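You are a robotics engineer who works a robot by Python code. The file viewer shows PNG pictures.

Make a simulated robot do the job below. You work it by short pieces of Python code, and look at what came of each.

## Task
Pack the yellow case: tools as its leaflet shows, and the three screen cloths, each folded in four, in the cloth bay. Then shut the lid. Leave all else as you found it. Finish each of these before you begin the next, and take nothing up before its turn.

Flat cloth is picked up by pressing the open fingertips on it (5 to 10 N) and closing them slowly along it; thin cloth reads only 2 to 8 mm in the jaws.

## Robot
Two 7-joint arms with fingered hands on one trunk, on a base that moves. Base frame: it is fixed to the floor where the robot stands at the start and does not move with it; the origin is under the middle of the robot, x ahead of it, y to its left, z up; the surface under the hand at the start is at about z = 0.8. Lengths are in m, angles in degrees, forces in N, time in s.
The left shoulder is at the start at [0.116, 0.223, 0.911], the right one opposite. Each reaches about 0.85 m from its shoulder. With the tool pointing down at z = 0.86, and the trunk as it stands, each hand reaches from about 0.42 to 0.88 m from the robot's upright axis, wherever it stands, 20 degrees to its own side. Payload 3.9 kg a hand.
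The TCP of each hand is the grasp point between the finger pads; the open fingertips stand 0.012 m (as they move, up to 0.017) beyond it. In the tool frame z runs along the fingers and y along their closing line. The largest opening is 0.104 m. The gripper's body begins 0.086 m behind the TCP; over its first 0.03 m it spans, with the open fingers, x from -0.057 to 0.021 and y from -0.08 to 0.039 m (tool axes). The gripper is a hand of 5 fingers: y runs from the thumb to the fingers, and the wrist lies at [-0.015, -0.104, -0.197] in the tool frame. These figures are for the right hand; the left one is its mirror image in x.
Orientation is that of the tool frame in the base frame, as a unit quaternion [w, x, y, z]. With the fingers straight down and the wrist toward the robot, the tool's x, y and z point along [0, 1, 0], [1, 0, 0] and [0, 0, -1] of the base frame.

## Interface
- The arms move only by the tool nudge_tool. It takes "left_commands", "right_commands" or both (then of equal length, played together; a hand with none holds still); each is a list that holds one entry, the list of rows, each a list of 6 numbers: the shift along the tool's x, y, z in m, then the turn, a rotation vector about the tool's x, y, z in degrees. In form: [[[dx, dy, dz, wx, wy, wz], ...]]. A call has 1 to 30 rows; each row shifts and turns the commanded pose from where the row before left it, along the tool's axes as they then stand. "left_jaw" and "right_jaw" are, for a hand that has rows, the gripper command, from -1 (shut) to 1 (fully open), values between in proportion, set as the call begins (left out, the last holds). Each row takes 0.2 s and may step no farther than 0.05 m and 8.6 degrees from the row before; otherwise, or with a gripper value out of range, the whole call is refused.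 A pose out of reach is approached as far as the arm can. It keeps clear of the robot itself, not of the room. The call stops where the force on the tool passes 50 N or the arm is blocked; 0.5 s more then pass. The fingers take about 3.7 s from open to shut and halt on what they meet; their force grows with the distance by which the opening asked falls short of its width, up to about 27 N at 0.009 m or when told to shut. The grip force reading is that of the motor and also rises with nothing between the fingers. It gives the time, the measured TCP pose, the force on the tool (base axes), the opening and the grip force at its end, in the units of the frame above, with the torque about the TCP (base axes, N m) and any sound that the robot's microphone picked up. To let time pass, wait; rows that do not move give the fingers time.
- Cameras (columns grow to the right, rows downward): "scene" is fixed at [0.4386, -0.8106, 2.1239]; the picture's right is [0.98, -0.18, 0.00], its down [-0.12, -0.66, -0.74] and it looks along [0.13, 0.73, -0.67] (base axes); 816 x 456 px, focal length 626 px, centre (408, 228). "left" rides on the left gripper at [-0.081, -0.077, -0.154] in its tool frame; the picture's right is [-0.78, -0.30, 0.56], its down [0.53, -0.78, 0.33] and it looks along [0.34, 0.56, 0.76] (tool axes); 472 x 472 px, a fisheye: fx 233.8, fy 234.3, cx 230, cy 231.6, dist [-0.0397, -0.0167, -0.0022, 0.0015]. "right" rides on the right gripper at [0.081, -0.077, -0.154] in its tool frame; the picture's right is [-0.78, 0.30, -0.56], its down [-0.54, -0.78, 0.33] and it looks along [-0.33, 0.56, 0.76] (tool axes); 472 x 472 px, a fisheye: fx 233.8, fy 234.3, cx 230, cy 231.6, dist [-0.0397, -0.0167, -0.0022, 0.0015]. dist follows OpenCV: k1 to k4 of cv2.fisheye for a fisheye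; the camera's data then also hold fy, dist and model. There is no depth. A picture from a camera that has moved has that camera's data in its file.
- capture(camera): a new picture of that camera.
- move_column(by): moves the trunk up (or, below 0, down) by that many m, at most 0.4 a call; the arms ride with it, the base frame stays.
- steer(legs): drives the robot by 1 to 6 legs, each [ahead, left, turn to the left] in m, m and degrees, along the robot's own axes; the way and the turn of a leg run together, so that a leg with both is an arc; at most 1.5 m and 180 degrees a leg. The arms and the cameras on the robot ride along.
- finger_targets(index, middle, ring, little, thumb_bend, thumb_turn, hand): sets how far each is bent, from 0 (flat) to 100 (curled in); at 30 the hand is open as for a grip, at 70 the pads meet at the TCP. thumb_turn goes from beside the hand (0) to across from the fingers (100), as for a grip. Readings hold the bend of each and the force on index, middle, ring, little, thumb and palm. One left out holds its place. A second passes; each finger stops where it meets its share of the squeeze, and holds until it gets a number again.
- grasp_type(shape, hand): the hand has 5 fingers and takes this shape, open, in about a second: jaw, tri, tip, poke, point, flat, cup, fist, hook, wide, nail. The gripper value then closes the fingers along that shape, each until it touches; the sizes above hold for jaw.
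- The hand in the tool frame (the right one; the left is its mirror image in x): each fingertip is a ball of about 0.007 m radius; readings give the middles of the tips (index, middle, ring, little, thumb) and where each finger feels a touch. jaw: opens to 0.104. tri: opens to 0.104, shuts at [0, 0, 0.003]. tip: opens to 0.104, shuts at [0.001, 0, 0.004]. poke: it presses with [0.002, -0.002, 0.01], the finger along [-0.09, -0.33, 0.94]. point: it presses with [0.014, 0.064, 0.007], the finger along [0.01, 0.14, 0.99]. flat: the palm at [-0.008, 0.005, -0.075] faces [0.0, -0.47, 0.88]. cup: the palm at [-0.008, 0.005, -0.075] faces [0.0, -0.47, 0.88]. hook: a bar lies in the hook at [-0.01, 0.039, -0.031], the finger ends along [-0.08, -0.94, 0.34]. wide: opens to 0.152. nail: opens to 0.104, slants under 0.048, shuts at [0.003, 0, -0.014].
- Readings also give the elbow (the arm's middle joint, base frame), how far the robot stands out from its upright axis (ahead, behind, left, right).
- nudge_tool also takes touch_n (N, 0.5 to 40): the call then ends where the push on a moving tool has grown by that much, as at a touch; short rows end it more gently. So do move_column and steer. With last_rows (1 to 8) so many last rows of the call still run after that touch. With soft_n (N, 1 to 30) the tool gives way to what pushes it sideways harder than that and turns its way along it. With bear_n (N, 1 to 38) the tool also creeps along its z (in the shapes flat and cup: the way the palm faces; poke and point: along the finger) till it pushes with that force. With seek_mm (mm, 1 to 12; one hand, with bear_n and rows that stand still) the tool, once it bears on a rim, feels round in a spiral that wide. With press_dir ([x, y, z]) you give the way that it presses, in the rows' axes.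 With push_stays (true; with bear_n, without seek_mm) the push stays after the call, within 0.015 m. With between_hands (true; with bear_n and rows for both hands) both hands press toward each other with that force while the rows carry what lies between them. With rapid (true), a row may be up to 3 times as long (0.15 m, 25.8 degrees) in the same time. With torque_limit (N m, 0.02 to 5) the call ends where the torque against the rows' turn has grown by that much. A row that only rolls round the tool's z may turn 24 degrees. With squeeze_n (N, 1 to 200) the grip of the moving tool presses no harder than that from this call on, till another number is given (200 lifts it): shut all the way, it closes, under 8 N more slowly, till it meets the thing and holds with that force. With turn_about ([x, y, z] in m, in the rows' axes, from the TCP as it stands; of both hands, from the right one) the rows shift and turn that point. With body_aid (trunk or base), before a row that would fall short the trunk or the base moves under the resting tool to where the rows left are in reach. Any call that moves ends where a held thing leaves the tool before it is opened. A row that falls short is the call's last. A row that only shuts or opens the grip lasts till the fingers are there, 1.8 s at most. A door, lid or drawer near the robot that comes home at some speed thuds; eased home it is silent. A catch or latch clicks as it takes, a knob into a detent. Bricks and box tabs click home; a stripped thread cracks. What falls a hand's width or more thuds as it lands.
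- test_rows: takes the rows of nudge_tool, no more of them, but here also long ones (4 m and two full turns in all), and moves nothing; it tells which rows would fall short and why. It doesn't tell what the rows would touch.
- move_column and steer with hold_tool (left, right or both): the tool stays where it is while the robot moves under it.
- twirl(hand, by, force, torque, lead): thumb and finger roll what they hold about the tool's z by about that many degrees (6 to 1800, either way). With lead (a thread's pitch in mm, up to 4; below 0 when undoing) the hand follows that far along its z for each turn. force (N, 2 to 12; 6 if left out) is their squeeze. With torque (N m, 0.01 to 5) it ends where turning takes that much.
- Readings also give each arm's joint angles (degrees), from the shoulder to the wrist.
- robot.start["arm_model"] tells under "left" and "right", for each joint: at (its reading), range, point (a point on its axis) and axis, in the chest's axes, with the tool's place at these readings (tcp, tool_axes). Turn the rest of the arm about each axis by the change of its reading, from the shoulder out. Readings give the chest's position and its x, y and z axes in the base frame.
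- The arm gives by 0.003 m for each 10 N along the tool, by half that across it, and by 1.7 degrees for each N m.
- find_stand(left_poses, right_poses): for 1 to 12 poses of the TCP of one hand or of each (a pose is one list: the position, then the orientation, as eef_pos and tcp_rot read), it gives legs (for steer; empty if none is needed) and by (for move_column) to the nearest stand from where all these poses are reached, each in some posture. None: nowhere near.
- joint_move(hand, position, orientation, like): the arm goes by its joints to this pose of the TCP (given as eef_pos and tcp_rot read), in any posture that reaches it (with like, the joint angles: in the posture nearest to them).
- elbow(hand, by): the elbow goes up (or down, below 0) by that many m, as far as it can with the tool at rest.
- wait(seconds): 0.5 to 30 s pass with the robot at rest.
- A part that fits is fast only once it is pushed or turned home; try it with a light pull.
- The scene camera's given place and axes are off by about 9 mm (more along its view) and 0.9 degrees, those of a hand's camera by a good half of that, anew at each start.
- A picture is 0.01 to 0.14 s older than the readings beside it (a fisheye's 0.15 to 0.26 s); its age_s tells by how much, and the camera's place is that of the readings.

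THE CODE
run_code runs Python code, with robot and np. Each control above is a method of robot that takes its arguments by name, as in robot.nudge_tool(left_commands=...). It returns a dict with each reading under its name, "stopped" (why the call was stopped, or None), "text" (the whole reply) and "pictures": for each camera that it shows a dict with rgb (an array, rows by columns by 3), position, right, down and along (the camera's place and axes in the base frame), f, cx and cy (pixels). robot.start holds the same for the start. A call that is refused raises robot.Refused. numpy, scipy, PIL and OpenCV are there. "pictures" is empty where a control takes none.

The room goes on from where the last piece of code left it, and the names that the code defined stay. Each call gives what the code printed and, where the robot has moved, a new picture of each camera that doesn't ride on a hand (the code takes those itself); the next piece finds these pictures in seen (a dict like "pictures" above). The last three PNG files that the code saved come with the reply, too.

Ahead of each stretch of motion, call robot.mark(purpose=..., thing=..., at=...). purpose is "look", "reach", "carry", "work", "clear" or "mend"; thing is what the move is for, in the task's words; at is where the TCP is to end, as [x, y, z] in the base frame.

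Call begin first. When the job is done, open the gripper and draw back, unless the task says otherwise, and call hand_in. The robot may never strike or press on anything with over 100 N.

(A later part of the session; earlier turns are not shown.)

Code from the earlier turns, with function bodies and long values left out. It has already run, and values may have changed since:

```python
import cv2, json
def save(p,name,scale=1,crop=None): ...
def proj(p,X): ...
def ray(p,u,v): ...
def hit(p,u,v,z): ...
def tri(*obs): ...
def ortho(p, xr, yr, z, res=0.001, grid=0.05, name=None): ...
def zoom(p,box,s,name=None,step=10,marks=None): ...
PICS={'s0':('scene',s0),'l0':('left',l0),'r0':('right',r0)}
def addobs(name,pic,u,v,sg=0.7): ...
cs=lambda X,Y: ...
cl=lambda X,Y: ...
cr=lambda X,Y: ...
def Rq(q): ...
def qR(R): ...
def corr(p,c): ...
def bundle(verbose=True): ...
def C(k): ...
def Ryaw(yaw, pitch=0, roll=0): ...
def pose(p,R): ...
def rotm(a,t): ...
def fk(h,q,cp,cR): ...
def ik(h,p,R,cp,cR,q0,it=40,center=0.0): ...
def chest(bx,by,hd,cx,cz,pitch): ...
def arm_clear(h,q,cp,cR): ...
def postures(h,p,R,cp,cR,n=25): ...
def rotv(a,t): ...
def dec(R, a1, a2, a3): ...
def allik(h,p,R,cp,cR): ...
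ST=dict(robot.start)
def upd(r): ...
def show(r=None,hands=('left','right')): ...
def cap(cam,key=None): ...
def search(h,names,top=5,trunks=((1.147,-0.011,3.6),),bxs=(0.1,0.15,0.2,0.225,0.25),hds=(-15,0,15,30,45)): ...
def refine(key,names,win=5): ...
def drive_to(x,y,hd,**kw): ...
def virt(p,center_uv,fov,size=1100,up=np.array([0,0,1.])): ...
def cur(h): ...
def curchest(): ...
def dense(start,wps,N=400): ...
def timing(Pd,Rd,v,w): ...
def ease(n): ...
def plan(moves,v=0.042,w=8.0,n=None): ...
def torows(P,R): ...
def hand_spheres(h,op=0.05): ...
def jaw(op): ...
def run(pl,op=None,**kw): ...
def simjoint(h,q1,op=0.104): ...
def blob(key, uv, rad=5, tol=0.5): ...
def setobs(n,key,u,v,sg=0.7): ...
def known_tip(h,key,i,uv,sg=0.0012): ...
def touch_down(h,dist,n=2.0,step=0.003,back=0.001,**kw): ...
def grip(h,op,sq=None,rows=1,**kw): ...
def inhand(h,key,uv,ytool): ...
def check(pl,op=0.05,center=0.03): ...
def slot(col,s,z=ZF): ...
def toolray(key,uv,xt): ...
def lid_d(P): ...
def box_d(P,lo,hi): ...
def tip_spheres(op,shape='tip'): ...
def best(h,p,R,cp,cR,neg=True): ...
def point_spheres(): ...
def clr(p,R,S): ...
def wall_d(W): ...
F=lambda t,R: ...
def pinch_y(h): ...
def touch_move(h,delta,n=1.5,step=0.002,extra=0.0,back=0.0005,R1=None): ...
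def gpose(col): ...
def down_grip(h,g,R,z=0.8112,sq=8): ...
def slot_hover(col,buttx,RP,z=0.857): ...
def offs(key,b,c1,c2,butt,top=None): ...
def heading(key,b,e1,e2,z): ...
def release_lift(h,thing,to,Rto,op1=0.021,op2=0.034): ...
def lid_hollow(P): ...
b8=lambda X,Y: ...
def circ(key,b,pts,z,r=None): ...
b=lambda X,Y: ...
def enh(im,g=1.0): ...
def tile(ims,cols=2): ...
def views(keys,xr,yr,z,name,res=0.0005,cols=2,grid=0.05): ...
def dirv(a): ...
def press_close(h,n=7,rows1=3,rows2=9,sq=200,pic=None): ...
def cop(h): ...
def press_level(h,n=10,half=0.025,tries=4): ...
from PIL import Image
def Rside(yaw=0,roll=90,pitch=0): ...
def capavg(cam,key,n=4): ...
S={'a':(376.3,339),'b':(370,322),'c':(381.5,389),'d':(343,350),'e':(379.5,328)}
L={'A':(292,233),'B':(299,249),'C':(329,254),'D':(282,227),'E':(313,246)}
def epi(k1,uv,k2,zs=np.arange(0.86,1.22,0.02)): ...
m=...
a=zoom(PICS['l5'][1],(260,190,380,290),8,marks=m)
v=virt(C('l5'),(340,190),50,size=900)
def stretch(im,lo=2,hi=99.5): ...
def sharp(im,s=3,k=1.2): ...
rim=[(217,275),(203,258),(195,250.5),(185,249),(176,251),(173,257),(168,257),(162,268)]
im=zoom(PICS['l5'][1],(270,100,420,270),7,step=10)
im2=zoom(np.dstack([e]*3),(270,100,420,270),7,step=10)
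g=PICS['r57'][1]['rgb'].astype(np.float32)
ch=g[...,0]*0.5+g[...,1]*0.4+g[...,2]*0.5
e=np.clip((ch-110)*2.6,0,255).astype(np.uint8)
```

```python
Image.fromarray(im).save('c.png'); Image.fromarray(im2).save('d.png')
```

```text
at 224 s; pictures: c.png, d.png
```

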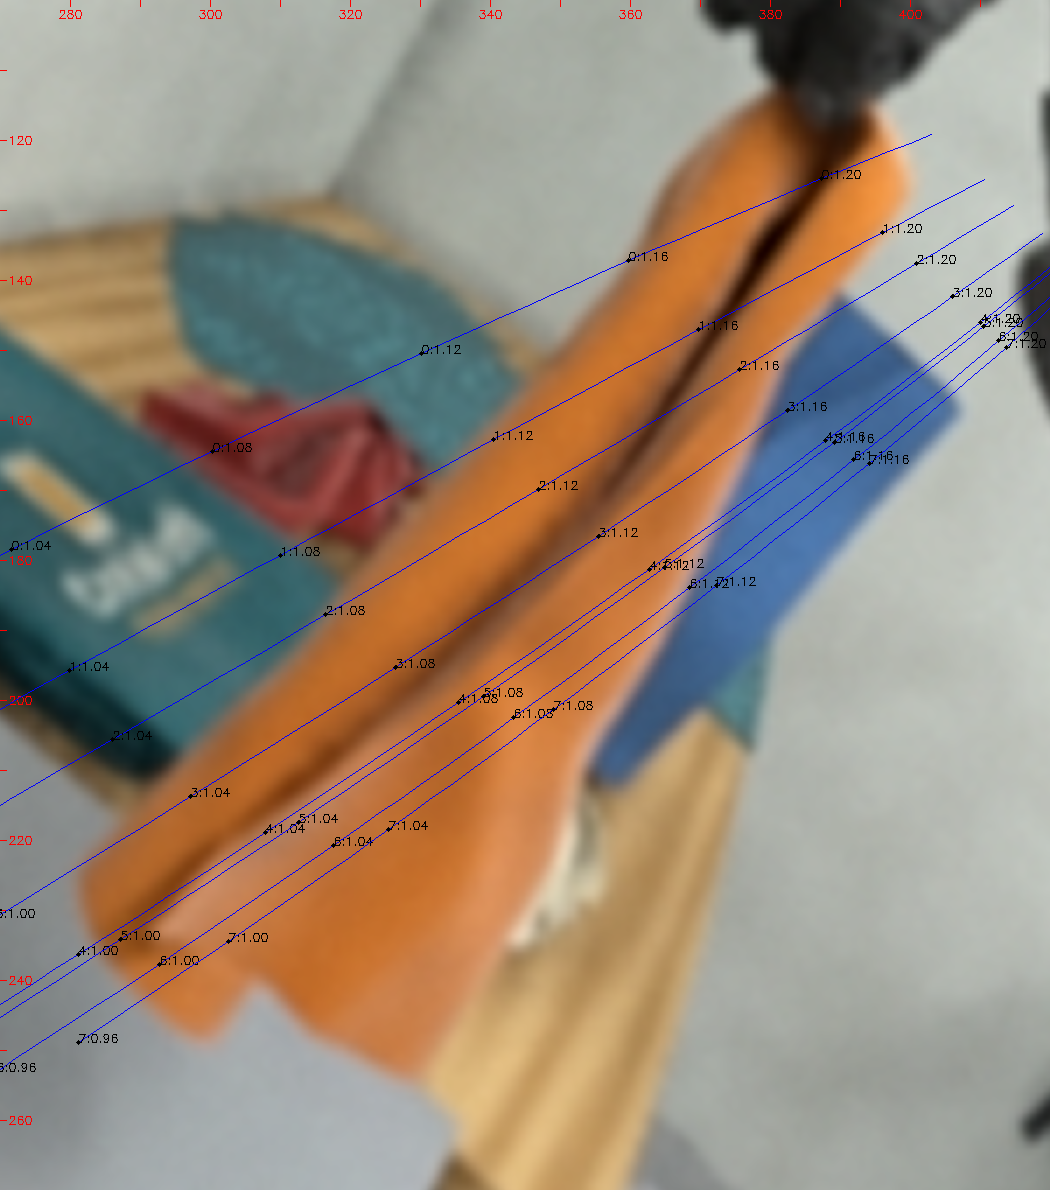

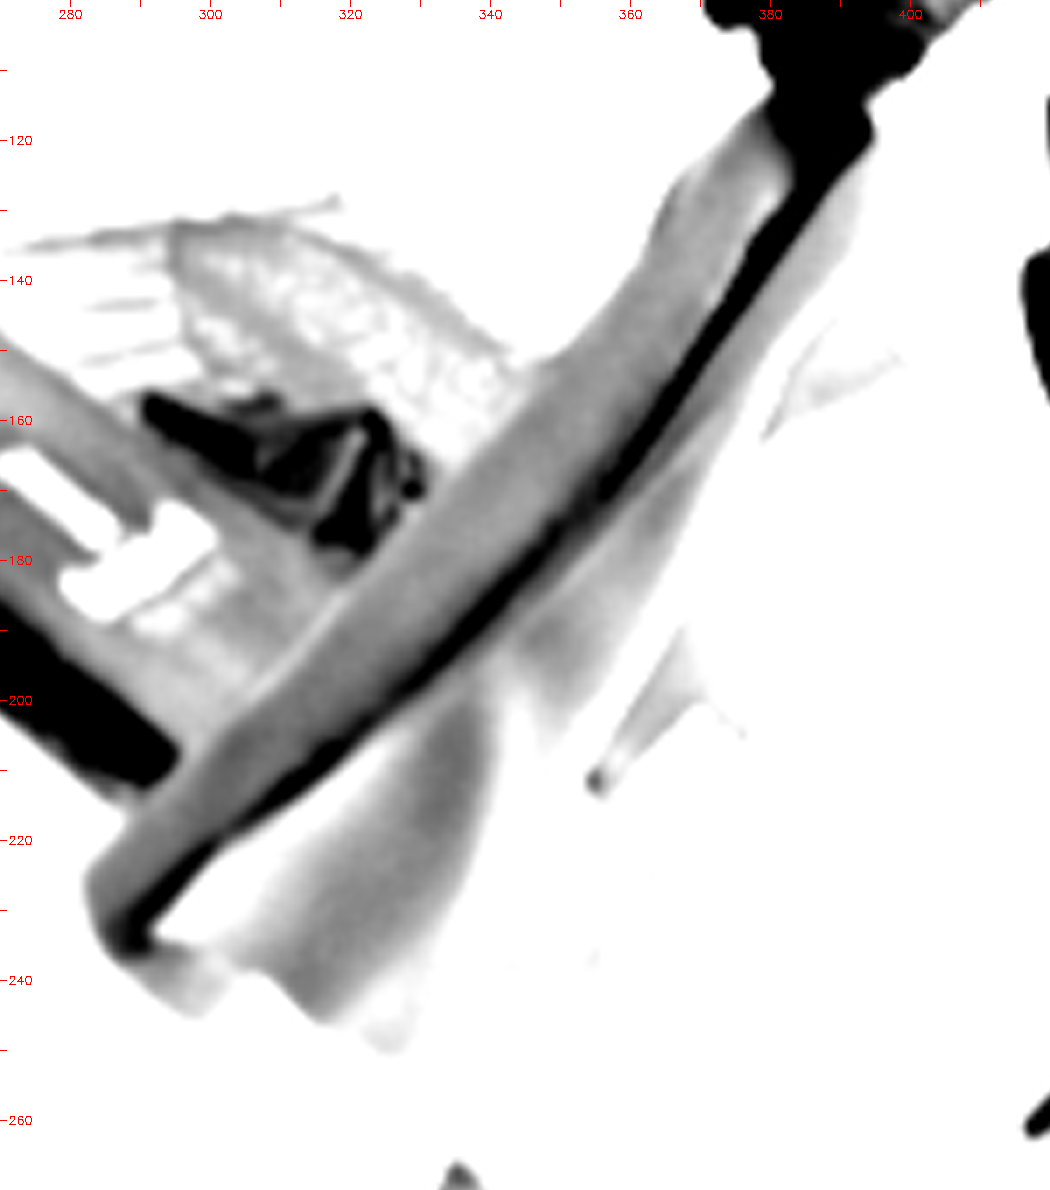

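```python
for uv,z in [((203,258),1.195),((195,250.5),1.165),((185,249),1.11),((180,250),1.07),((176,251),1.02),((174,253),1.008),((173,257),1.005),((174,268),0.99),((168,257),0.98),((162,268),0.96)]:
    X=hit(C('r57'),*uv,z); print(uv,X.round(3),'l',proj(C('l5'),X).round(),'s',proj(C('s8'),X).round(),'d',np.linalg.norm(X-cur('right')[0]).round(3))
print(tri((C('r57'),174.5,252.5),(C('l5'),291.5,233.5)))
print(C('l5')['position'],C('r57')['position'])
for uv in [(282,227),(299,249),(306,239),(314,246),(329,254)]:
    print(uv,[ (z,hit(C('l5'),*uv,z).round(3).tolist(),proj(C('r57'),hit(C('l5'),*uv,z)).round().tolist(),proj(C('s8'),hit(C('l5'),*uv,z)).round().tolist()) for z in (1.0,0.97,0.94)])
```

```text
(203, 258) [0.455 0.118 1.195] l [393. 135.] s [351. 272.] d 0.036
(195, 250.5) [0.459 0.135 1.165] l [379. 151.] s [353. 276.] d 0.067
(185, 249) [0.468 0.156 1.11 ] l [348. 181.] s [358. 286.] d 0.124
(180, 250) [0.475 0.168 1.07 ] l [325. 203.] s [362. 294.] d 0.165
(176, 251) [0.486 0.184 1.02 ] l [294. 228.] s [367. 303.] d 0.218
(174, 253) [0.487 0.184 1.008] l [290. 233.] s [368. 307.] d 0.229
(173, 257) [0.487 0.178 1.005] l [290. 232.] s [368. 309.] d 0.229
(174, 268) [0.497 0.164 0.99 ] l [285. 230.] s [373. 318.] d 0.24
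(168, 257) [0.485 0.184 0.98 ] l [281. 246.] s [368. 315.] d 0.255
(162, 268) [0.483 0.166 0.96 ] l [281. 249.] s [368. 326.] d 0.269
(array([0.48532529, 0.18437412, 1.01034107]), [0.0012883951015868573, 0.0012883951015866823])
[0.46281577 0.43843118 1.20363062] [0.37229045 0.04914215 1.37054576]
(282, 227) [(1.0, [0.501, 0.175, 1.0], [179.0, 261.0], [374.0, 311.0]), (0.97, [0.507, 0.136, 0.97], [173.0, 286.0], [380.0, 332.0]), (0.94, [0.513, 0.097, 0.94], [168.0, 308.0], [385.0, 352.0])]
(299, 249) [(1.0, [0.462, 0.186, 1.0], [160.0, 249.0], [357.0, 310.0]), (0.97, [0.462, 0.149, 0.97], [151.0, 273.0], [360.0, 330.0]), (0.94, [0.462, 0.112, 0.94], [144.0, 295.0], [362.0, 351.0])]
(306, 239) [(1.0, [0.464, 0.158, 1.0], [158.0, 265.0], [359.0, 319.0]), (0.97, [0.464, 0.116, 0.97], [149.0, 291.0], [362.0, 341.0]), (0.94, [0.465, 0.075, 0.94], [142.0, 314.0], [365.0, 363.0])]
(314, 246) [(1.0, [0.448, 0.157, 1.0], [149.0, 263.0], [353.0, 320.0]), (0.97, [0.446, 0.115, 0.97], [140.0, 289.0], [355.0, 342.0]), (0.94, [0.444, 0.074, 0.94], [132.0, 312.0], [356.0, 365.0])]
(329, 254) [(1.0, [0.422, 0.146, 1.0], [133.0, 265.0], [342.0, 325.0]), (0.97, [0.416, 0.102, 0.97], [122.0, 292.0], [342.0, 349.0]), (0.94, [0.41, 0.059, 0.94], [113.0, 315.0], [342.0, 372.0])]
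at 224 s; pictures: none, as the robot has not moved
```

```python
Rg=Ryaw(-28,0,-80); G=np.array([0.474,0.163,1.03]); pre=G-0.06*Rg[:,2]
print(best('left',G,Rg,*curchest()))
robot.mark(purpose='reach',thing='orange screen cloth',at=list(map(float,G)))
r=upd(robot.elbow(hand='left',by=-0.16)); show(r,('left',))
pl=plan({'left':[(pre,Rg)]},v=0.03)
if check(pl,0.05):
    r=run(pl,op={'left':0.045}); show(r)
    capavg('left','l6',3); capavg('right','r58',3); cap('scene','s9')
    Image.fromarray(tile([zoom(PICS['l6'][1],(130,130,400,400),3.4),zoom(PICS['r58'][1],(80,150,280,350),4.6)],2)).save('a.png')
    zoom(PICS['s9'][1],(320,240,440,400),6,'b.png')
```

```text
(np.float64(34.43719162437966), ([58, 42, -59, 102, 126, -35, 24], [0.27, 0.61, 1.01], np.float64(0.156)))
t 224.9 stopped None base [0.035, 0.1757, 1.2] chest [0.024, 0.1737, 1.1475]
left [0.4903, 0.33, 1.0397] yaw -30.2 z [-0.41 -0.71 -0.57] F [-0.1, 1.7, -0.1] open 0.0814 gf 0.0 ff [0.0, 0.0, 0.1, 0.0, 0.1, 0.1] 
   q [-65.4, 120.4, 60.8, 97.4, 162.2, -44.4, -11.6] elb [0.225, 0.674, 1.202]
left rows 5 ok False jmargin 2 arm-lid 0.133 hand-lid 0.111 (row 0) zmin 0.989 wall 0.369 elbz 1.21 q [-64.0, 126.0, 80.0, 104.0, 162.0, -29.0, -14.0] elb [0.25 0.65 1.22]
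test: left hand would fall short: row 1, 2, 3, 4, 5 (row 1: joint 1, 5 at its end (1 is at the shoulder); short by 0.006 m and 2.0 degrees; another posture of the arm reaches the last pose; with body_aid the robot looks for a place from which the rows are in reach)
at 225 s; pictures: scene
```

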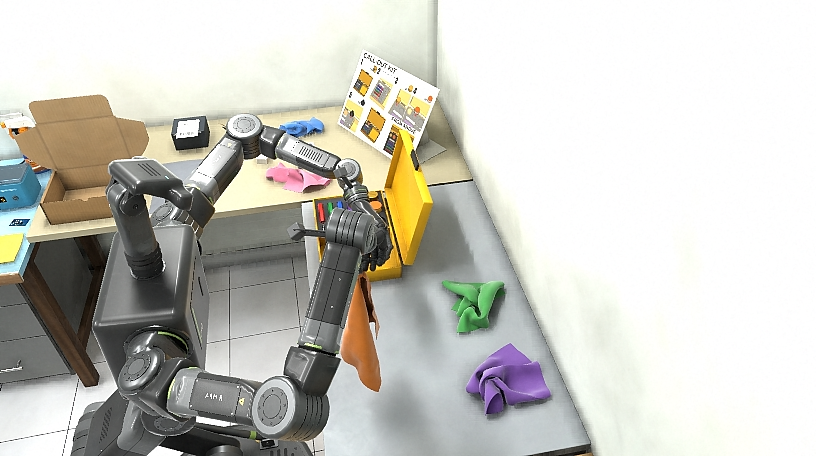

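```python
cp,cR=curchest(); q0=np.array(ST['left_joint angles'],float)
for back in (0.06,0.10):
    tgt=G-back*Rg[:,2]; o=allik('left',tgt,Rg,cp,cR)
    sel=[i for i in range(len(o['Q'])) if o['m'][i]>20 and o['Q'][i][5]<0 and o['Q'][i][4]>0]
    for i in sel[::max(1,len(sel)//5)]:
        q1=o['Q'][i]; tr=np.array([fk('left',q0+(q1-q0)*t,cp,cR)[0] for t in np.linspace(0,1,9)])
        print(back,q1.round(),o['E'][i].round(2),'\n',tr.round(2).tolist())
```

```text
0.06 [ 37.   4.   2.  96.  83. -90.  34.] [0.26 0.43 0.89] 
 [[0.49, 0.33, 1.04], [0.49, 0.44, 1.06], [0.46, 0.53, 1.05], [0.43, 0.58, 1.03], [0.42, 0.58, 0.98], [0.44, 0.53, 0.95], [0.47, 0.45, 0.94], [0.5, 0.34, 0.97], [0.5, 0.22, 1.04]]
0.06 [ 38.  16.  -9.  96.  93. -78.  34.] [0.25 0.48 0.9 ] 
 [[0.49, 0.33, 1.04], [0.49, 0.44, 1.05], [0.47, 0.52, 1.05], [0.45, 0.56, 1.03], [0.44, 0.56, 0.99], [0.45, 0.52, 0.96], [0.48, 0.44, 0.96], [0.5, 0.33, 0.98], [0.5, 0.22, 1.04]]
0.06 [ 41.  27. -22.  96. 104. -66.  32.] [0.25 0.54 0.92] 
 [[0.49, 0.33, 1.04], [0.49, 0.43, 1.05], [0.48, 0.51, 1.05], [0.46, 0.55, 1.03], [0.46, 0.55, 1.0], [0.47, 0.51, 0.97], [0.49, 0.43, 0.97], [0.51, 0.33, 0.99], [0.5, 0.22, 1.04]]
0.06 [ 48.  37. -36.  96. 117. -55.  27.] [0.25 0.59 0.96] 
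 [[0.49, 0.33, 1.04], [0.5, 0.42, 1.05], [0.49, 0.5, 1.05], [0.48, 0.54, 1.03], [0.47, 0.54, 1.01], [0.48, 0.5, 0.99], [0.5, 0.43, 0.98], [0.51, 0.33, 1.0], [0.5, 0.22, 1.04]]
0.06 [ 58.  45. -55.  96. 133. -45.  18.] [0.26 0.62 1.01] 
 [[0.49, 0.33, 1.04], [0.5, 0.42, 1.05], [0.49, 0.49, 1.05], [0.49, 0.53, 1.04], [0.49, 0.53, 1.02], [0.5, 0.49, 1.0], [0.51, 0.42, 1.0], [0.52, 0.32, 1.02], [0.5, 0.22, 1.04]]
0.1 [ 41.   8.   3.  90.  87. -92.  32.] [0.27 0.45 0.9 ] 
 [[0.49, 0.33, 1.04], [0.49, 0.44, 1.06], [0.47, 0.53, 1.07], [0.44, 0.59, 1.04], [0.43, 0.59, 1.0], [0.45, 0.55, 0.97], [0.48, 0.48, 0.96], [0.51, 0.37, 0.99], [0.52, 0.25, 1.05]]
0.1 [ 41.  17.  -5.  90.  95. -83.  32.] [0.26 0.49 0.91] 
 [[0.49, 0.33, 1.04], [0.49, 0.44, 1.06], [0.47, 0.52, 1.06], [0.45, 0.57, 1.04], [0.44, 0.58, 1.01], [0.46, 0.55, 0.98], [0.49, 0.47, 0.97], [0.51, 0.37, 0.99], [0.52, 0.25, 1.05]]
0.1 [ 43.  25. -15.  90. 104. -74.  30.] [0.26 0.53 0.92] 
 [[0.49, 0.33, 1.04], [0.5, 0.43, 1.06], [0.48, 0.52, 1.06], [0.46, 0.56, 1.04], [0.46, 0.57, 1.01], [0.47, 0.54, 0.99], [0.49, 0.46, 0.98], [0.52, 0.36, 1.0], [0.52, 0.25, 1.05]]
0.1 [ 46.  32. -25.  90. 113. -66.  27.] [0.26 0.57 0.95] 
 [[0.49, 0.33, 1.04], [0.5, 0.43, 1.06], [0.49, 0.51, 1.06], [0.47, 0.56, 1.04], [0.47, 0.56, 1.02], [0.48, 0.53, 0.99], [0.5, 0.46, 0.99], [0.52, 0.36, 1.01], [0.52, 0.25, 1.05]]
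0.1 [ 51.  39. -37.  90. 123. -58.  22.] [0.26 0.6  0.98] 
 [[0.49, 0.33, 1.04], [0.5, 0.43, 1.05], [0.49, 0.5, 1.06], [0.48, 0.55, 1.05], [0.48, 0.56, 1.02], [0.49, 0.52, 1.0], [0.51, 0.45, 1.0], [0.52, 0.36, 1.01], [0.52, 0.25, 1.05]]
0.1 [ 58.  45. -51.  90. 136. -51.  16.] [0.26 0.62 1.02] 
 [[0.49, 0.33, 1.04], [0.5, 0.42, 1.05], [0.5, 0.5, 1.06], [0.49, 0.54, 1.05], [0.49, 0.55, 1.03], [0.5, 0.51, 1.01], [0.52, 0.44, 1.01], [0.53, 0.35, 1.02], [0.52, 0.25, 1.05]]
at 225 s; pictures: none, as the robot has not moved
```

```python
def jcheck(h,q1,op=0.08):
    cp,cR=curchest(); q0=np.array(ST[h+'_joint angles'],float); S=hand_spheres(h,op); log=[]
    for t in np.linspace(0,1,21):
        q=q0+(np.array(q1)-q0)*t; p,R,pts,_=fk(h,q,cp,cR); W=p+S[:,:3]@R.T
        log.append((arm_clear(h,q,cp,cR),(lid_d(W)-S[:,3]).min(),(W[:,2]-S[:,3]).min(),pts[3][2]))
    print('arm-lid, hand-lid, zmin, elbow z',np.array(log).min(0).round(3))
like=[58,45,-54,95,133,-46,18]; jcheck('left',like)
pre=G-0.07*Rg[:,2]
try:
    r=upd(robot.joint_move(hand='left',position=list(map(float,pre)),orientation=list(map(float,qR(Rg))),like=like)); show(r)
    capavg('left','l6',3); capavg('right','r58',3); cap('scene','s9')
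    Image.fromarray(tile([zoom(PICS['l6'][1],(130,130,400,400),3.4),zoom(PICS['r58'][1],(80,150,280,350),4.6)],2)).save('a.png')
    zoom(PICS['s9'][1],(320,240,440,400),6,'b.png')
except robot.Refused as e: print('refused',e)
```

```text
arm-lid, hand-lid, zmin, elbow z [0.108 0.065 0.94  1.   ]
t 232.2 stopped None base [0.035, 0.1757, 1.2] chest [0.0237, 0.1732, 1.1489]
left [0.5067, 0.2237, 1.0416] yaw -27.7 z [-0.46 -0.87 -0.17] F [-0.1, 1.7, 0.3] open 0.0814 gf 0.1 ff [0.0, 0.0, 0.0, 0.1, 0.1, 0.0] 
   q [73.6, 49.3, -77.0, 94.5, 155.8, -38.1, 2.3] elb [0.269, 0.637, 1.074]
right [0.4714, 0.0987, 1.2198] yaw 74.8 z [-0.    0.01 -1.  ] F [-0.1, -0.3, -0.2] open 0.0026 gf 27.4 ff [0.0, 0.0, 0.0, 0.1, 0.0, 0.0] 
   q [112.8, 35.9, -67.1, 89.2, 115.4, -86.6, -9.6] elb [0.328, -0.222, 1.2459]
at 232 s; pictures: scene, a.png, b.png
```

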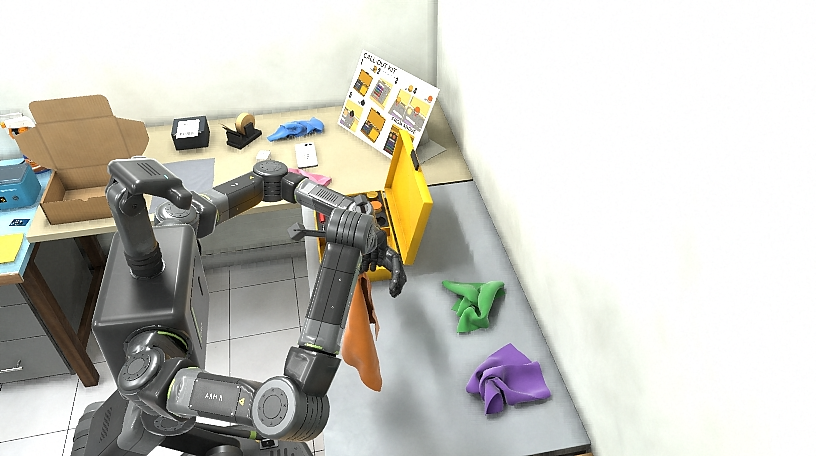

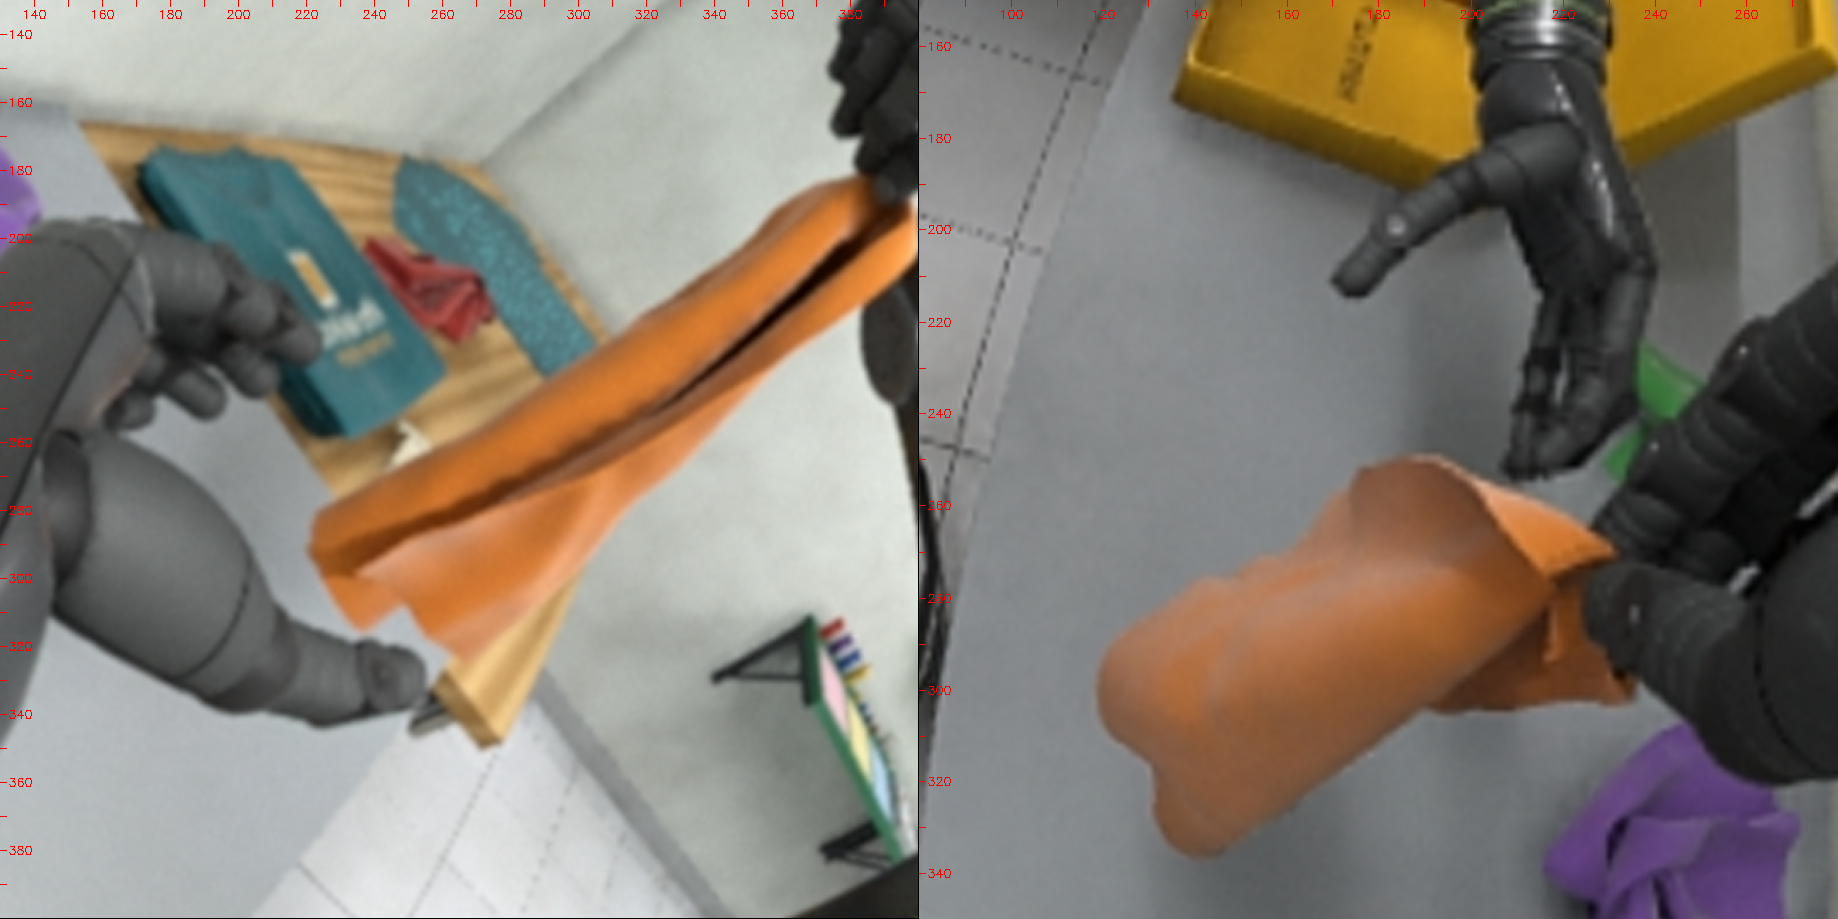

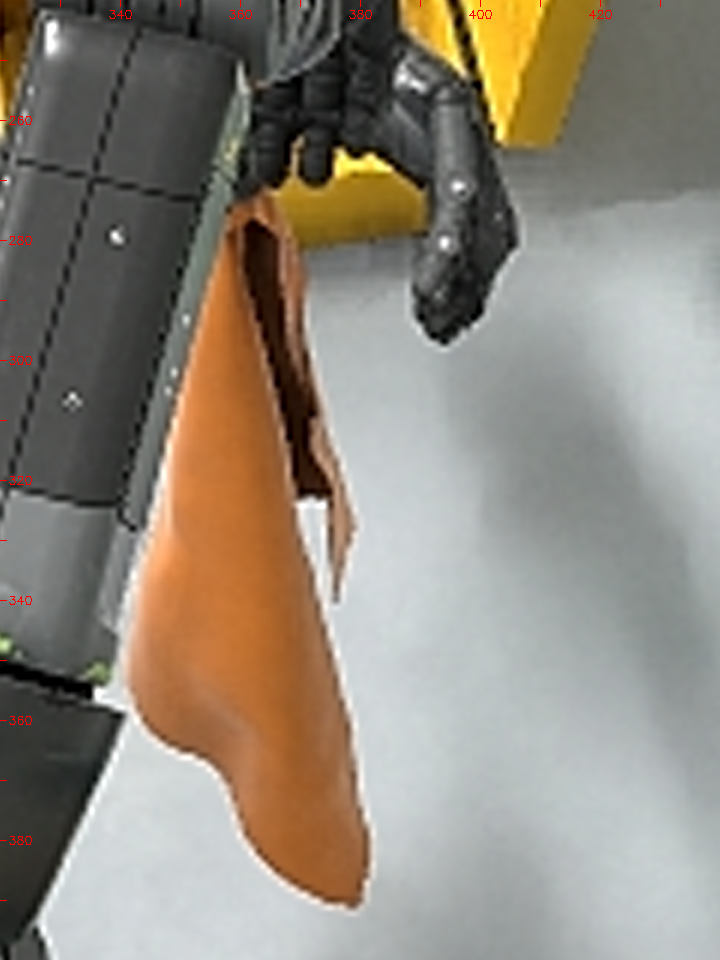

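```python
def tipsW(h): 
    p,R=cur(h); return p+np.array(ST[h+'_fingertips'])@R.T
print(tri((C('l6'),234.5,299),(C('l5'),291.5,233.5)))
print(tri((C('l6'),234.5,299),(C('r58'),174.5,252.5)))
print(tri((C('l6'),234.5,299),(C('r58'),168,257)))
print('kink',tri((C('l6'),249,308),(C('l5'),306,239)))
print('B',tri((C('l6'),237,315),(C('l5'),299,249)))
print('D',tri((C('l6'),221,290),(C('l5'),282,227)))
T=np.r_[tipsW('left'),tipsW('right')]
cand=[hit(C('r58'),174.5,252.5,z) for z in (1.03,1.02,1.01,1.0)]
Image.fromarray(tile([zoom(PICS['l6'][1],(190,210,310,350),7,marks=list(proj(C('l6'),T))+list(proj(C('l6'),np.array(cand)))),zoom(PICS['r58'][1],(130,190,250,330),7,marks=proj(C('r58'),T))],2)).save('a.png')
print(proj(C('l6'),G), proj(C('l6'),T[5]))
```

```text
(array([0.48424142, 0.1818349 , 1.00668052]), [0.0010202188851658831, 0.0010202188851656743])
(array([0.48552136, 0.18508199, 1.00826595]), [0.0011756134247080912, 0.0011756134247080012])
(array([0.48123474, 0.1760322 , 1.0003187 ]), [0.002296867646764986, 0.0022968676467649443])
kink (array([0.46404359, 0.16154499, 1.00132388]), [0.0012534623522120188, 0.00125346235221201])
B (array([0.46225075, 0.15494068, 0.97451807]), [0.00033047058739756323, 0.0003304705873976379])
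D (array([0.50048552, 0.18318384, 1.00251674]), [0.0030579312082886887, 0.0030579312082884814])
[262.87496287 289.72137272] [394.08833409 186.2909004 ]
at 232 s; pictures: a.png
```

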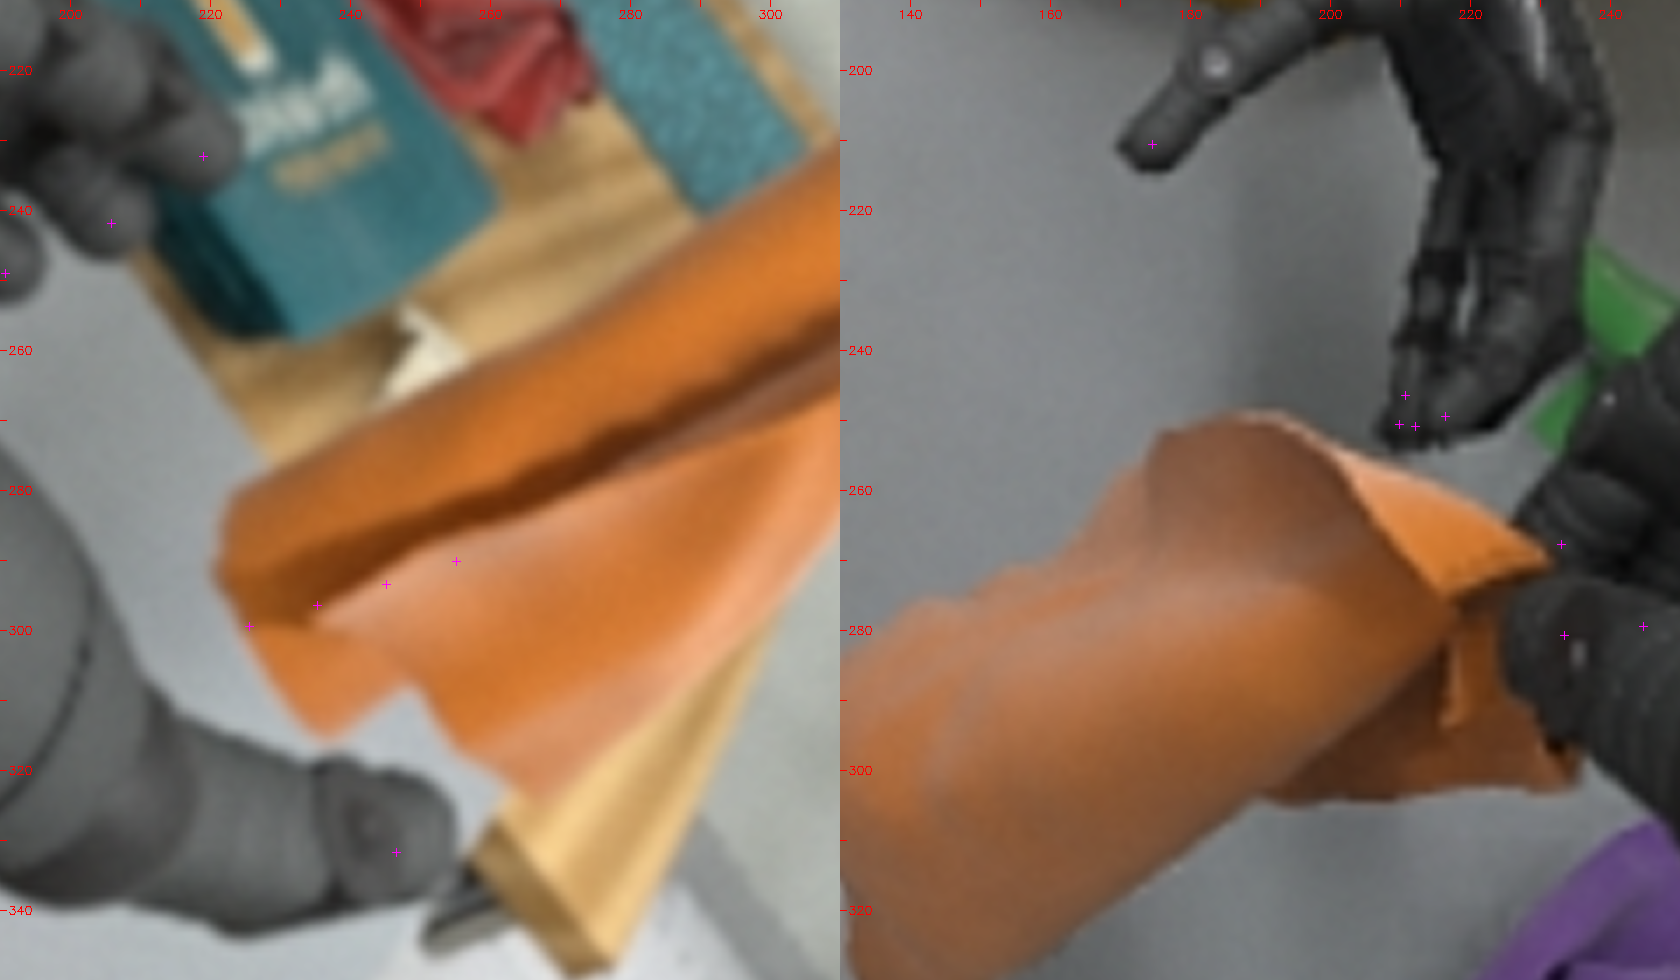

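```python
Rg=Ryaw(-39,0,-80); G=np.array([0.458,0.172,1.03]); ent=G-0.045*Rg[:,2]
pl=plan({'left':[(ent,Rg)]},v=0.006,w=2)
pl2=None
if check(pl,0.04):
    robot.mark(purpose='reach',thing='orange screen cloth',at=list(map(float,G)))
    P,R=pl['left']; k=6
    P=np.r_[P,[ent+(G-ent)*(i+1)/k for i in range(k)]]; R=np.r_[R,[Rg]*k]
    print(len(P)); pl={'left':(P,R)}
    if check(pl,0.04):
        r=run(pl,op={'left':0.03}); show(r); print(r['left_fingertips'])
        capavg('left','l7',2); capavg('right','r59',2); cap('scene','s10')
        Image.fromarray(tile([zoom(PICS['l7'][1],(170,210,310,350),6.5),zoom(PICS['r59'][1],(110,190,250,330),6.5)],2)).save('a.png')
        zoom(PICS['s10'][1],(320,240,440,400),6,'b.png')
```

```text
left rows 8 ok True jmargin 10 arm-lid 0.095 hand-lid 0.094 (row 8) zmin 0.986 wall 0.364 elbz 1.04 q [66.0, 42.0, -64.0, 88.0, 145.0, -54.0, 7.0] elb [0.28 0.6  1.04]
test: every row is in reach
15
left rows 14 ok True jmargin 10 arm-lid 0.095 hand-lid 0.094 (row 8) zmin 0.978 wall 0.364 elbz 1.01 q [60.0, 40.0, -59.0, 96.0, 136.0, -49.0, 14.0] elb [0.28 0.6  1.01]
test: every row is in reach
t 235.8 stopped None base [0.035, 0.1757, 1.2] chest [0.0242, 0.1728, 1.1473]
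left [0.4577, 0.1718, 1.0298] yaw -39.1 z [-0.62 -0.76 -0.17] F [0.0, 2.0, 0.0] open 0.0299 gf 0.0 ff [0.0, 0.0, 0.1, 0.0, 0.0, 0.1] 
   q [62.2, 40.2, -62.6, 96.1, 138.3, -46.9, 12.4] elb [0.282, 0.599, 1.017]
right [0.4716, 0.0984, 1.2199] yaw 74.8 z [-0.    0.01 -1.  ] F [0.0, -0.3, 0.0] open 0.0026 gf 27.0 ff [0.1, 0.0, 0.0, 0.1, 0.0, 0.1] 
   q [113.1, 35.8, -67.0, 89.0, 115.5, -86.8, -9.5] elb [0.328, -0.221, 1.245]
[[-0.0066, 0.0225, 0.0041], [0.0111, 0.0221, 0.0037], [0.0269, 0.0222, 0.0001], [0.0422, 0.0252, -0.0118], [0.0001, -0.0233, 0.0029]]
at 236 s; pictures: scene, a.png, b.png
```

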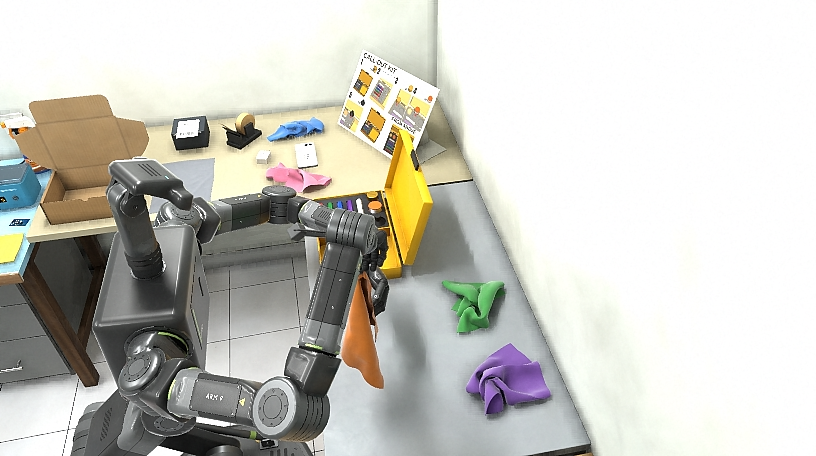

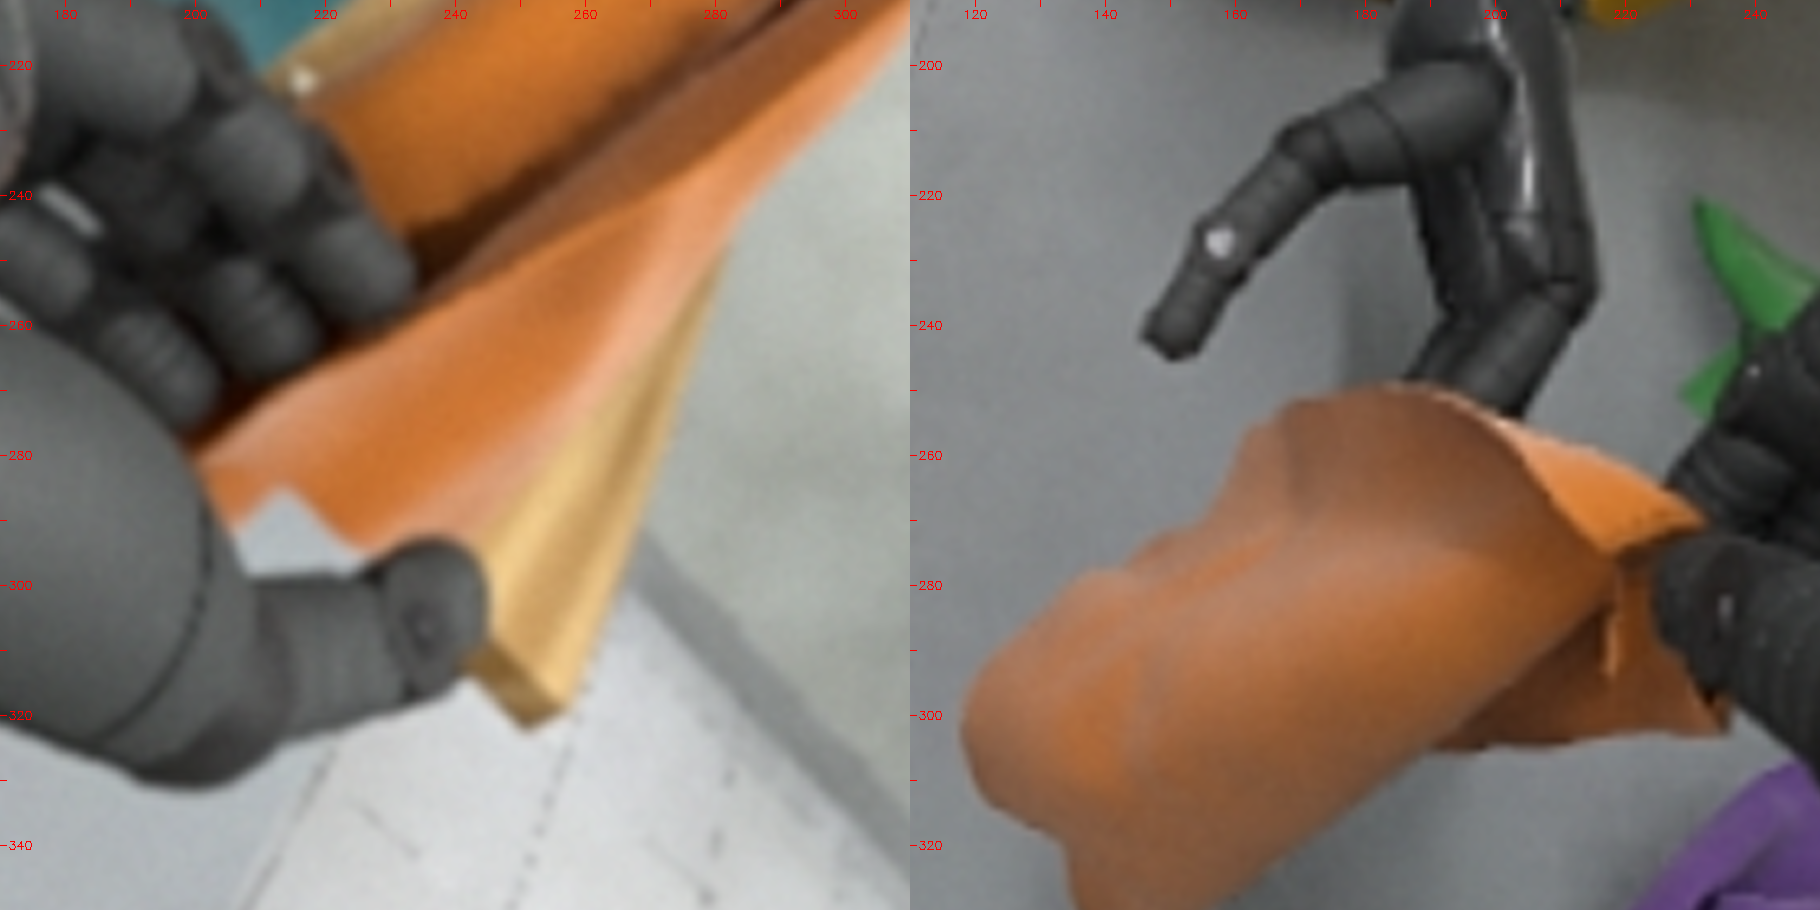

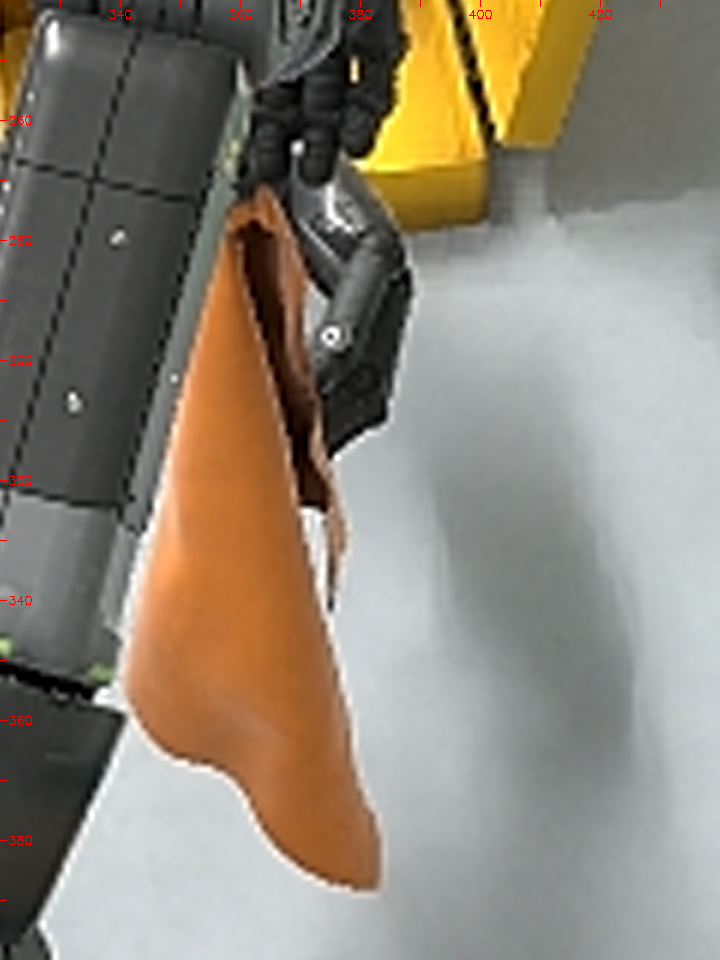

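```python
p,R=cur('left')
print(proj(C('r59'),tipsW('left')).round(1),proj(C('r59'),p), proj(C('l7'),p))
edge=np.array([(199,281),(213,271),(232,260),(250,250),(270,240)],float)
rimr=[(167,253),(170,251.5),(175,250.5),(180,249.5),(185,249),(162,257),(160,262)]
for uv in rimr:
    zs=np.arange(0.98,1.14,0.001); X=np.array([hit(C('r59'),*uv,z) for z in zs]); q=proj(C('l7'),X)
    d=q[:,1]-np.interp(q[:,0],edge[:,0],edge[:,1],left=np.nan,right=np.nan)
    ok=np.isfinite(d)
    print(uv,[(round(zs[i],3),round(d[i],1),(R.T@(X[i]-p)).round(3).tolist()) for i in np.where(ok)[0][::12]])
```

```text
[[168.7 263.8]
 [166.6 264.8]
 [166.5 264.6]
 [170.9 262.9]
 [151.  240.6]] [161.17260077 251.37902744] [226.37978355 278.62919993]
(167, 253) [(np.float64(1.013), np.float64(-1.9), [0.019, 0.007, -0.011]), (np.float64(1.025), np.float64(1.5), [0.006, 0.008, -0.008]), (np.float64(1.037), np.float64(3.1), [-0.007, 0.008, -0.004]), (np.float64(1.049), np.float64(4.3), [-0.019, 0.008, -0.001]), (np.float64(1.061), np.float64(5.0), [-0.032, 0.008, 0.002]), (np.float64(1.073), np.float64(5.2), [-0.045, 0.008, 0.006])]
(170, 251.5) [(np.float64(1.018), np.float64(-6.5), [0.015, 0.009, -0.016]), (np.float64(1.03), np.float64(-2.9), [0.002, 0.009, -0.012]), (np.float64(1.042), np.float64(-1.2), [-0.011, 0.009, -0.009]), (np.float64(1.054), np.float64(0.1), [-0.024, 0.009, -0.005]), (np.float64(1.066), np.float64(0.9), [-0.036, 0.009, -0.002])]
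(175, 250.5) [(np.float64(1.026), np.float64(-15.6), [0.008, 0.012, -0.022]), (np.float64(1.038), np.float64(-11.8), [-0.005, 0.012, -0.018]), (np.float64(1.05), np.float64(-9.9), [-0.018, 0.012, -0.014]), (np.float64(1.062), np.float64(-8.2), [-0.031, 0.012, -0.01]), (np.float64(1.074), np.float64(-7.3), [-0.044, 0.012, -0.006])]
(180, 249.5) [(np.float64(1.034), np.float64(-25.0), [0.001, 0.016, -0.027]), (np.float64(1.046), np.float64(-21.0), [-0.012, 0.016, -0.023]), (np.float64(1.058), np.float64(-18.7), [-0.025, 0.016, -0.019]), (np.float64(1.07), np.float64(-16.8), [-0.038, 0.015, -0.015]), (np.float64(1.082), np.float64(-15.7), [-0.051, 0.015, -0.011])]
(185, 249) [(np.float64(1.04), np.float64(-35.6), [-0.004, 0.02, -0.033]), (np.float64(1.052), np.float64(-31.1), [-0.017, 0.02, -0.029]), (np.float64(1.064), np.float64(-28.4), [-0.03, 0.02, -0.024]), (np.float64(1.076), np.float64(-26.1), [-0.043, 0.019, -0.02]), (np.float64(1.088), np.float64(-24.6), [-0.056, 0.019, -0.015])]
(162, 257) [(np.float64(1.003), np.float64(3.9), [0.028, 0.007, -0.002]), (np.float64(1.015), np.float64(7.0), [0.015, 0.008, 0.001]), (np.float64(1.027), np.float64(8.5), [0.002, 0.008, 0.004]), (np.float64(1.039), np.float64(9.6), [-0.011, 0.008, 0.007]), (np.float64(1.051), np.float64(10.4), [-0.023, 0.008, 0.01]), (np.float64(1.063), np.float64(10.4), [-0.036, 0.008, 0.013])]
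(160, 262) [(np.float64(0.997), np.float64(3.1), [0.032, 0.012, 0.005]), (np.float64(1.009), np.float64(6.0), [0.02, 0.012, 0.008]), (np.float64(1.021), np.float64(7.6), [0.007, 0.012, 0.011]), (np.float64(1.033), np.float64(8.7), [-0.006, 0.012, 0.013]), (np.float64(1.045), np.float64(9.5), [-0.018, 0.012, 0.016]), (np.float64(1.057), np.float64(9.7), [-0.031, 0.012, 0.019])]
at 236 s; pictures: none, as the robot has not moved
```

```python
rows=[[0,0.001,0.004,0,0,0],[0,0.002,0.003,0,0,0],[0,0.002,0.001,0,0,0]]+[[0]*6]*5
r=upd(robot.nudge_tool(left_commands=[rows],left_jaw=-1.0,squeeze_n=200)); show(r,('left',)); print(r['left_fingertips'])
capavg('left','l8',2); capavg('right','r60',2)
Image.fromarray(tile([zoom(PICS['l8'][1],(170,210,310,350),6.5),zoom(PICS['r60'][1],(110,190,250,330),6.5)],2)).save('a.png')
```

```text
t 237.8 stopped None base [0.035, 0.1757, 1.2] chest [0.0242, 0.1728, 1.1473]
left [0.4564, 0.1631, 1.0289] yaw -39.1 z [-0.62 -0.76 -0.17] F [0.0, 2.0, 0.4] open 0.0 gf 26.2 ff [0.0, 0.1, 0.0, 0.0, 0.0, 0.1] 
   q [62.3, 39.3, -63.1, 96.3, 137.5, -45.8, 13.1] elb [0.285, 0.595, 1.016]
[[-0.0061, 0.004, 0.0037], [0.0098, -0.0005, 0.0041], [0.0281, 0.0006, 0.0007], [0.0431, 0.0005, -0.0119], [-0.0015, -0.0069, 0.0029]]
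at 238 s; pictures: scene, a.png
```

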